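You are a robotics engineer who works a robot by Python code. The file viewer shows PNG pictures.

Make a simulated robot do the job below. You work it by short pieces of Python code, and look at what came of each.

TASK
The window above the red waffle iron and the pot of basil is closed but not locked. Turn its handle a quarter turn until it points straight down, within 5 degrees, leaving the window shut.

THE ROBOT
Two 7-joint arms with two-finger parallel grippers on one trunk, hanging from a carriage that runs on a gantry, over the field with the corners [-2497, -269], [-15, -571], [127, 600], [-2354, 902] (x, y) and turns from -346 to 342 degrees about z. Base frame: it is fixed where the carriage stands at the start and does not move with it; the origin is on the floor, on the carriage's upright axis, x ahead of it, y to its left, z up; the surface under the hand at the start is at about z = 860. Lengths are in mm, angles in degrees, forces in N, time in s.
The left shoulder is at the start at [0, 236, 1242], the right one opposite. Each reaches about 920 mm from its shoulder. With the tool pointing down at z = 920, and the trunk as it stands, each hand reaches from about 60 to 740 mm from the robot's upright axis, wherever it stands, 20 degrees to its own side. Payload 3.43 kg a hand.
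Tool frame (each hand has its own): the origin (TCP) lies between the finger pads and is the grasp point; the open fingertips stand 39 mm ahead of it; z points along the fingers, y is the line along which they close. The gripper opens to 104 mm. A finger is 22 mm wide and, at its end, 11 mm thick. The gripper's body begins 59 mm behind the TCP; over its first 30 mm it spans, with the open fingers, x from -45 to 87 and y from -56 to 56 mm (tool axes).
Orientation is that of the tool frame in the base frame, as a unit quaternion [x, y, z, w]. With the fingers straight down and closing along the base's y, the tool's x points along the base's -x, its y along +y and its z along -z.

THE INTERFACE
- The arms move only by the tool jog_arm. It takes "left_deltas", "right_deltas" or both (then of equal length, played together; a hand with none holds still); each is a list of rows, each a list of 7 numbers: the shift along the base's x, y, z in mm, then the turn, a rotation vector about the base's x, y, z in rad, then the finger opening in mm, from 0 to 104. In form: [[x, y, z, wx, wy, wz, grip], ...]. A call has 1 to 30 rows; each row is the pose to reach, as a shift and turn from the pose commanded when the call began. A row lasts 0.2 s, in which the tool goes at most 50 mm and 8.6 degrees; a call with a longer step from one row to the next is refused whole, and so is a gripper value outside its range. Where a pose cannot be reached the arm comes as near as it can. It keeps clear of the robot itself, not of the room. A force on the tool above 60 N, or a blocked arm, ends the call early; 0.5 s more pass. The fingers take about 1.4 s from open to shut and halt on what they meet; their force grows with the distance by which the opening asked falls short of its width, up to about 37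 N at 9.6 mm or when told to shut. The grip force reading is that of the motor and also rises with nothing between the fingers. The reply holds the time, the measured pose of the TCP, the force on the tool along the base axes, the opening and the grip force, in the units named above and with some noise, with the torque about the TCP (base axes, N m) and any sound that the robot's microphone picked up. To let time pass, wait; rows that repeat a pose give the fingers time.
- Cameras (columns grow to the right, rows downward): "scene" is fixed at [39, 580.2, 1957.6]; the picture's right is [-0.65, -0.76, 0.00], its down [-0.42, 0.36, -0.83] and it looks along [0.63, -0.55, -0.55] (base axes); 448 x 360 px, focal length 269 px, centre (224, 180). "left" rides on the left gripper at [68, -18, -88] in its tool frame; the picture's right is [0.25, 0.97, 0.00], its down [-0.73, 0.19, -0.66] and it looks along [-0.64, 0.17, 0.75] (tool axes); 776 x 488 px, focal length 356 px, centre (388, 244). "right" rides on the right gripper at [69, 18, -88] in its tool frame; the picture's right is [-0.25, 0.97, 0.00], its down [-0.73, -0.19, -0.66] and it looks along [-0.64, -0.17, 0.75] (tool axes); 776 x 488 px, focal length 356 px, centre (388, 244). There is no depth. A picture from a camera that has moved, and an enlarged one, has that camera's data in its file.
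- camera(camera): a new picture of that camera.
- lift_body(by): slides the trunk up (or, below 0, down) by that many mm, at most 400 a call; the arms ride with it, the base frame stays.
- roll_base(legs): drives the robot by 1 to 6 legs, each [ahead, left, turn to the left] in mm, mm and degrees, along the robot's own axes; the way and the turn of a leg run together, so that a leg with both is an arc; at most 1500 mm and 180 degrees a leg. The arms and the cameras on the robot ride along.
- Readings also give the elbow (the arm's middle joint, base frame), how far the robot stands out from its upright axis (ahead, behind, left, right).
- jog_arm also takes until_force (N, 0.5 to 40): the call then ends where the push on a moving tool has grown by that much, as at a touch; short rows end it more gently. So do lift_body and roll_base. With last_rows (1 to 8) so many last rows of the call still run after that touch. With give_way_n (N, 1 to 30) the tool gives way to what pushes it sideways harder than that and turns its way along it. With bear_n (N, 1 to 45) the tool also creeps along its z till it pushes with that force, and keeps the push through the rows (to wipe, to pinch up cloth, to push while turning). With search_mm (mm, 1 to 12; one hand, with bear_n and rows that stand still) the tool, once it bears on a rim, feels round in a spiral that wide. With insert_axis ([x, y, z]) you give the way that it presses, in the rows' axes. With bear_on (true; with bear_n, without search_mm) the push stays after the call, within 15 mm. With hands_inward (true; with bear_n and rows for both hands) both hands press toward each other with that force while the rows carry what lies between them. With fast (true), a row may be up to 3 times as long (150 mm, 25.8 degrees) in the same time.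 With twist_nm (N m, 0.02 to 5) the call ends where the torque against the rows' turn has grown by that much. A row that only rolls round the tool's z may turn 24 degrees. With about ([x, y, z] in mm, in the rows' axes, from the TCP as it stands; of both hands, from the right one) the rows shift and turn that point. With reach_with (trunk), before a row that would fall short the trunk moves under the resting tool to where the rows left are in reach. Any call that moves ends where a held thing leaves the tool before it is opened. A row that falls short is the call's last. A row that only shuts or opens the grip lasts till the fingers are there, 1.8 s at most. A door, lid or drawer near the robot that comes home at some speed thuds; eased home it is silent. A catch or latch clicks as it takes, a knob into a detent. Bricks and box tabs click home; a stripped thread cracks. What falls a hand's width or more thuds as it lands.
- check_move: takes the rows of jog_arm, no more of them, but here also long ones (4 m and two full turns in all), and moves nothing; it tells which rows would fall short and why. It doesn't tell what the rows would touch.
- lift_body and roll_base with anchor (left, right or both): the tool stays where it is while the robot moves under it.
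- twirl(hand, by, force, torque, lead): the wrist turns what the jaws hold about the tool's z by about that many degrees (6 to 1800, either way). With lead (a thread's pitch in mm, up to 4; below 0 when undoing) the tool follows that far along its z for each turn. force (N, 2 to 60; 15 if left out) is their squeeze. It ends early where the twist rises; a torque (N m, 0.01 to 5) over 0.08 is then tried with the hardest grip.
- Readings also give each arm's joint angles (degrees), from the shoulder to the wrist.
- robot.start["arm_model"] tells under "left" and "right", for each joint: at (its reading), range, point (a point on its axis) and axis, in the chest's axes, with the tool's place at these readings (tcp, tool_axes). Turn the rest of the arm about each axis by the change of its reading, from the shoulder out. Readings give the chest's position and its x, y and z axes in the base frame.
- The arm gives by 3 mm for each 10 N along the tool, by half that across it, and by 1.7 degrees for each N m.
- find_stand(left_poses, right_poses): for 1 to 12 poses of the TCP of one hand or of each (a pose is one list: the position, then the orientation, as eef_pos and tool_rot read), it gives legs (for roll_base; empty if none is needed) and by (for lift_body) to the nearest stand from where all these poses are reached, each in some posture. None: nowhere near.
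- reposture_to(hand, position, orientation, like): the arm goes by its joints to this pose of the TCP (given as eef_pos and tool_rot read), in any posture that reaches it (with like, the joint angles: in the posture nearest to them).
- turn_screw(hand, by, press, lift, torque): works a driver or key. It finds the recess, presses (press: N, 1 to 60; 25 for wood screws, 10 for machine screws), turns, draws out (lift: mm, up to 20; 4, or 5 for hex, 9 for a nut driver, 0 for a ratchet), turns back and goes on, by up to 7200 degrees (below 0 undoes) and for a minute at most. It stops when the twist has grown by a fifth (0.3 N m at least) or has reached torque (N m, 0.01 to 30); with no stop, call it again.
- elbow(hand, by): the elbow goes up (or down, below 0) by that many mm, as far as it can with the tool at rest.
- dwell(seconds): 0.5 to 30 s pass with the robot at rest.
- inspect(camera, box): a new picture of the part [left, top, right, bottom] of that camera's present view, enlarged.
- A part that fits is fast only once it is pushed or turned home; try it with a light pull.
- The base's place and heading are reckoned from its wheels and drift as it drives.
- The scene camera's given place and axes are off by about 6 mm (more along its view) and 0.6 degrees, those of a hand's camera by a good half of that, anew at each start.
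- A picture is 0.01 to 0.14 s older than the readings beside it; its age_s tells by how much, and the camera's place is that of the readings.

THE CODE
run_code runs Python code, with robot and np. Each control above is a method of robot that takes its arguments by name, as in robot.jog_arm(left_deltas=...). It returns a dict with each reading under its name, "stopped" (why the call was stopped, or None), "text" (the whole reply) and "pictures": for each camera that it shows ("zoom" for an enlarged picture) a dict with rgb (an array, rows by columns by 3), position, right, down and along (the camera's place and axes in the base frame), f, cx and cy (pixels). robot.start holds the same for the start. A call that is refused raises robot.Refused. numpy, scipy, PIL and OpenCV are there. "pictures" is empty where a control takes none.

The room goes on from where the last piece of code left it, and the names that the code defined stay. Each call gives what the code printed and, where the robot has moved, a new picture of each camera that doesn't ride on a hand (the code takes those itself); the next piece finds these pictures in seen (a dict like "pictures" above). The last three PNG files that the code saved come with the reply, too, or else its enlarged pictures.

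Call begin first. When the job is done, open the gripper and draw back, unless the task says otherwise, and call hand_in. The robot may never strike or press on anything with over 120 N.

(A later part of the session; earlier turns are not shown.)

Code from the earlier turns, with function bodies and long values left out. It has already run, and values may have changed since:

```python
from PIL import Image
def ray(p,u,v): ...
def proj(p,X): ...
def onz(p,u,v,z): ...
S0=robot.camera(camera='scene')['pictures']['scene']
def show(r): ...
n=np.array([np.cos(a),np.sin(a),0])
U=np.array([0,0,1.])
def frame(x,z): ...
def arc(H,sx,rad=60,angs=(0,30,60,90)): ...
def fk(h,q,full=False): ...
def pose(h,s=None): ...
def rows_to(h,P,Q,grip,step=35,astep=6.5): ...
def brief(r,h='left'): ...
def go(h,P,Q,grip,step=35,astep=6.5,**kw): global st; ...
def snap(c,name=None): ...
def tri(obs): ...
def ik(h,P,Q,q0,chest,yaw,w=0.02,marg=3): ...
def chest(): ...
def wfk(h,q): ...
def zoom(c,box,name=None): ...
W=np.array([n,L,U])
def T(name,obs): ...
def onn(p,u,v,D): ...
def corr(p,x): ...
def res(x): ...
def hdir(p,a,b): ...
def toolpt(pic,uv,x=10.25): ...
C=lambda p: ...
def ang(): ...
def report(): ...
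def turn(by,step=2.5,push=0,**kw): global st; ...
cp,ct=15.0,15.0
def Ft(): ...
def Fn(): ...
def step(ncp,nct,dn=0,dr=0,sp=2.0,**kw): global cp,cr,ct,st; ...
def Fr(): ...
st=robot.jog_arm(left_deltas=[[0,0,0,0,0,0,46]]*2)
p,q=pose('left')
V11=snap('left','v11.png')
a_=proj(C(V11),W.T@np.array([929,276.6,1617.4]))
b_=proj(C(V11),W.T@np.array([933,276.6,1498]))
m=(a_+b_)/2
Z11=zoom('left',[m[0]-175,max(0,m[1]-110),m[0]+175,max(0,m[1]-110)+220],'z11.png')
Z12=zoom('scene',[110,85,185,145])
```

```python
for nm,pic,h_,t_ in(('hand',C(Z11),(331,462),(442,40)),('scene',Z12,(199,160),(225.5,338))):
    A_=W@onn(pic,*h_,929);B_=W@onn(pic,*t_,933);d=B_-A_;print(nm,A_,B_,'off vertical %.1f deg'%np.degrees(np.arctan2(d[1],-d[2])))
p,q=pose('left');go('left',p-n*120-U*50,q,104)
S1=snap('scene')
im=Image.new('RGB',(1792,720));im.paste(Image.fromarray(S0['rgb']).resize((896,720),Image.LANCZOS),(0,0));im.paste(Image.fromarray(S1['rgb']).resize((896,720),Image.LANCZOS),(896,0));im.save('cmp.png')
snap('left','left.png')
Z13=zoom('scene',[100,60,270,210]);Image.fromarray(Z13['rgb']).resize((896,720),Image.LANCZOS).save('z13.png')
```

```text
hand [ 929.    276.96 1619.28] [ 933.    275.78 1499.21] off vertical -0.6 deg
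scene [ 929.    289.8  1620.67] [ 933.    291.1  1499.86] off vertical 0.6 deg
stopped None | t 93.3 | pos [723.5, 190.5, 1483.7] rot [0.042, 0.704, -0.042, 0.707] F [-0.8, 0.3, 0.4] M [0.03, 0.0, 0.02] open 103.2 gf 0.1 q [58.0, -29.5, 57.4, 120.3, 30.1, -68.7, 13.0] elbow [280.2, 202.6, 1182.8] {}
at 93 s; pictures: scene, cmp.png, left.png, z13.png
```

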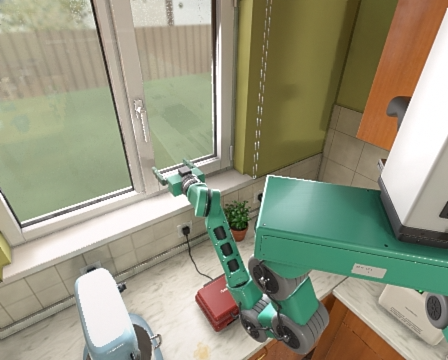

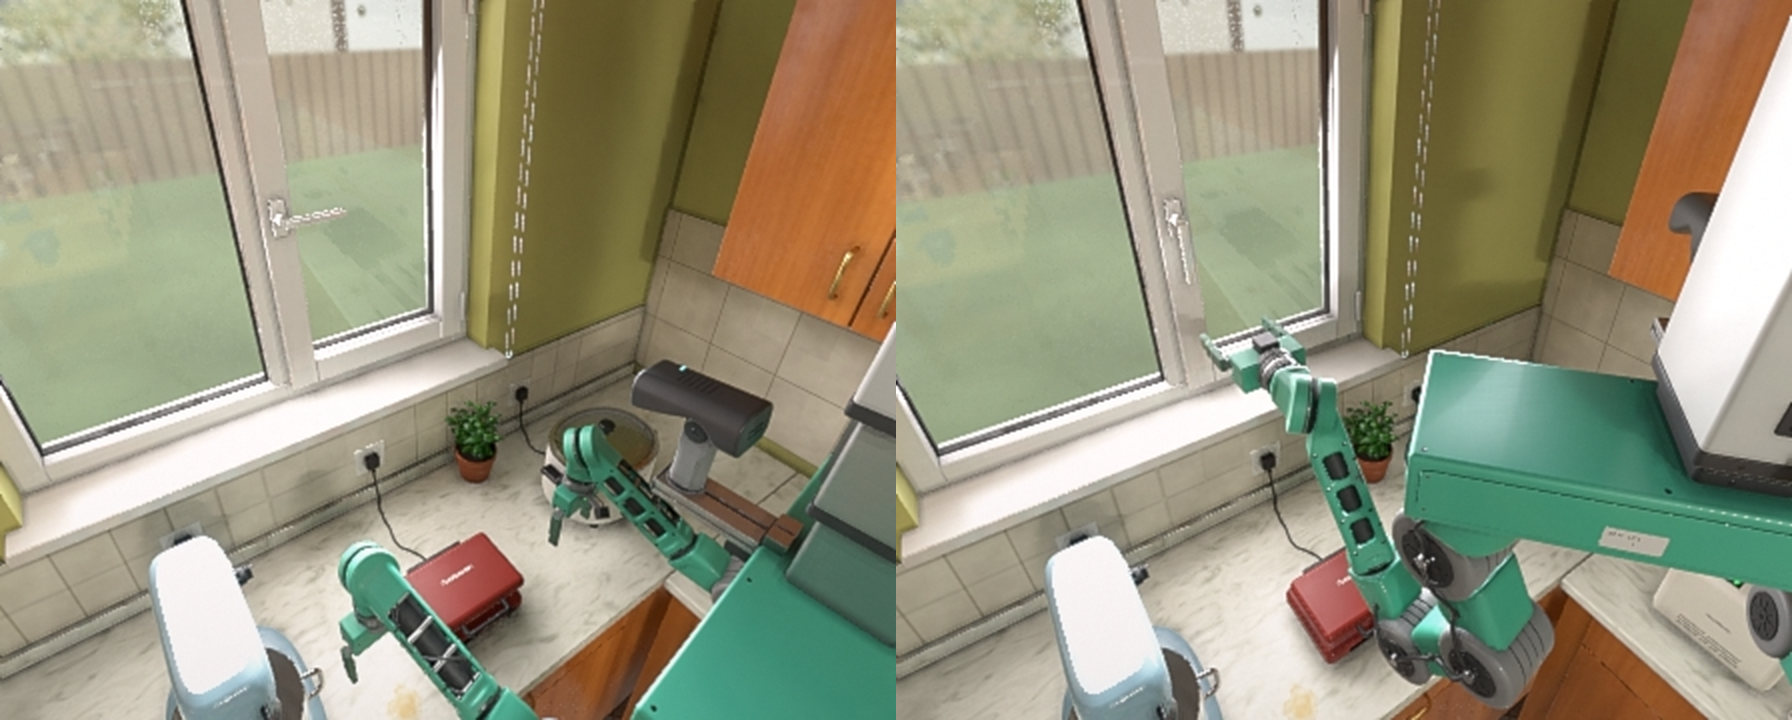

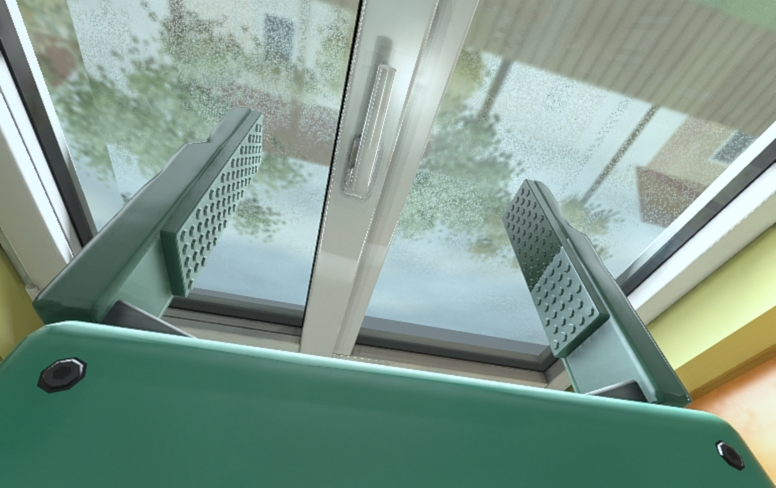

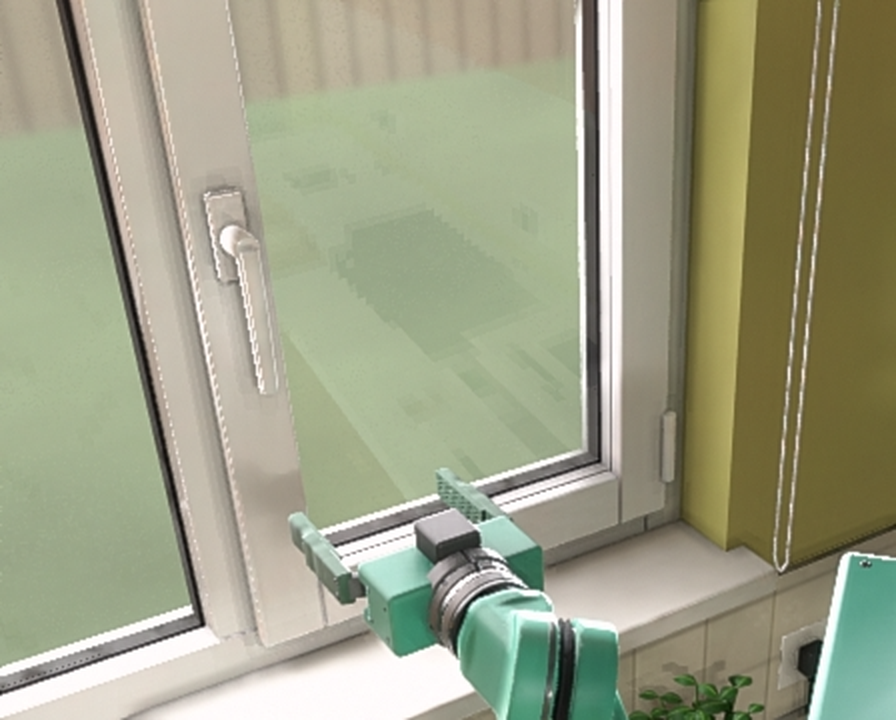

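```python
snap('right','right.png');st=robot.dwell(seconds=2);brief(st);brief(st,'right')
```

```text
stopped None | t 95.3 | pos [723.6, 190.5, 1483.8] rot [0.041, 0.705, -0.042, 0.707] F [-0.1, 0.4, 0.6] M [-0.04, 0.02, -0.01] open 103.2 gf 0.0 q [58.0, -29.5, 57.4, 120.3, 30.1, -68.7, 13.0] elbow [280.2, 202.6, 1182.8] {'left_mean force': [-0.03, 0.02, 0.06], 'right_mean force': [0.01, -0.03, -0.04]}
stopped None | t 95.3 | pos [176.4, -393.2, 1294.5] rot [0.456, 0.873, 0.093, 0.147] F [-0.3, 0.5, -0.6] M [0.02, 0.0, -0.03] open 104.1 gf 0.1 q [-0.8, -24.1, 93.9, 60.6, 124.4, 165.0, 116.7] elbow [-77.7, -145.7, 1279.9] {'left_mean force': [-0.03, 0.02, 0.06], 'right_mean force': [0.01, -0.03, -0.04]}
at 95 s; pictures: scene, right.png
```

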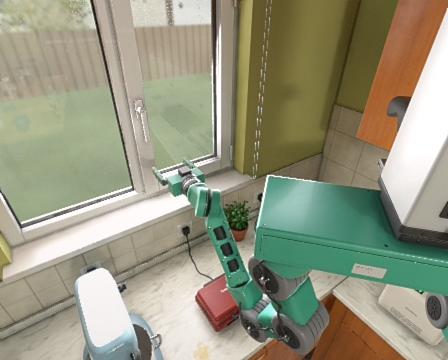

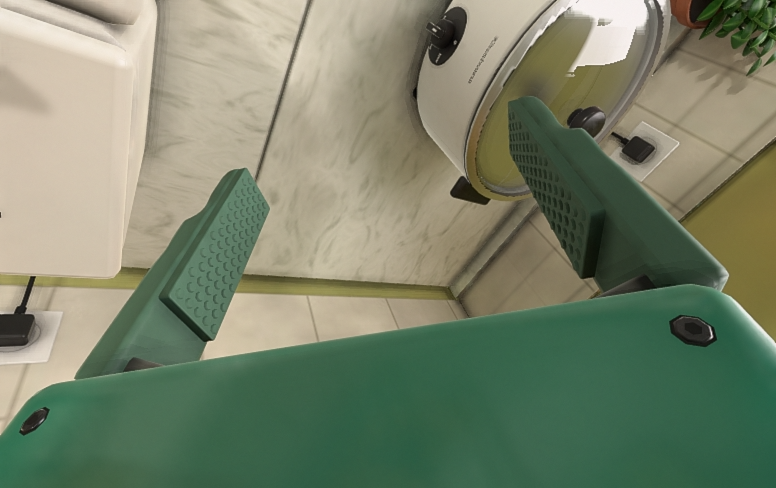

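Request:
hand_in()

```text
Handed in.
```

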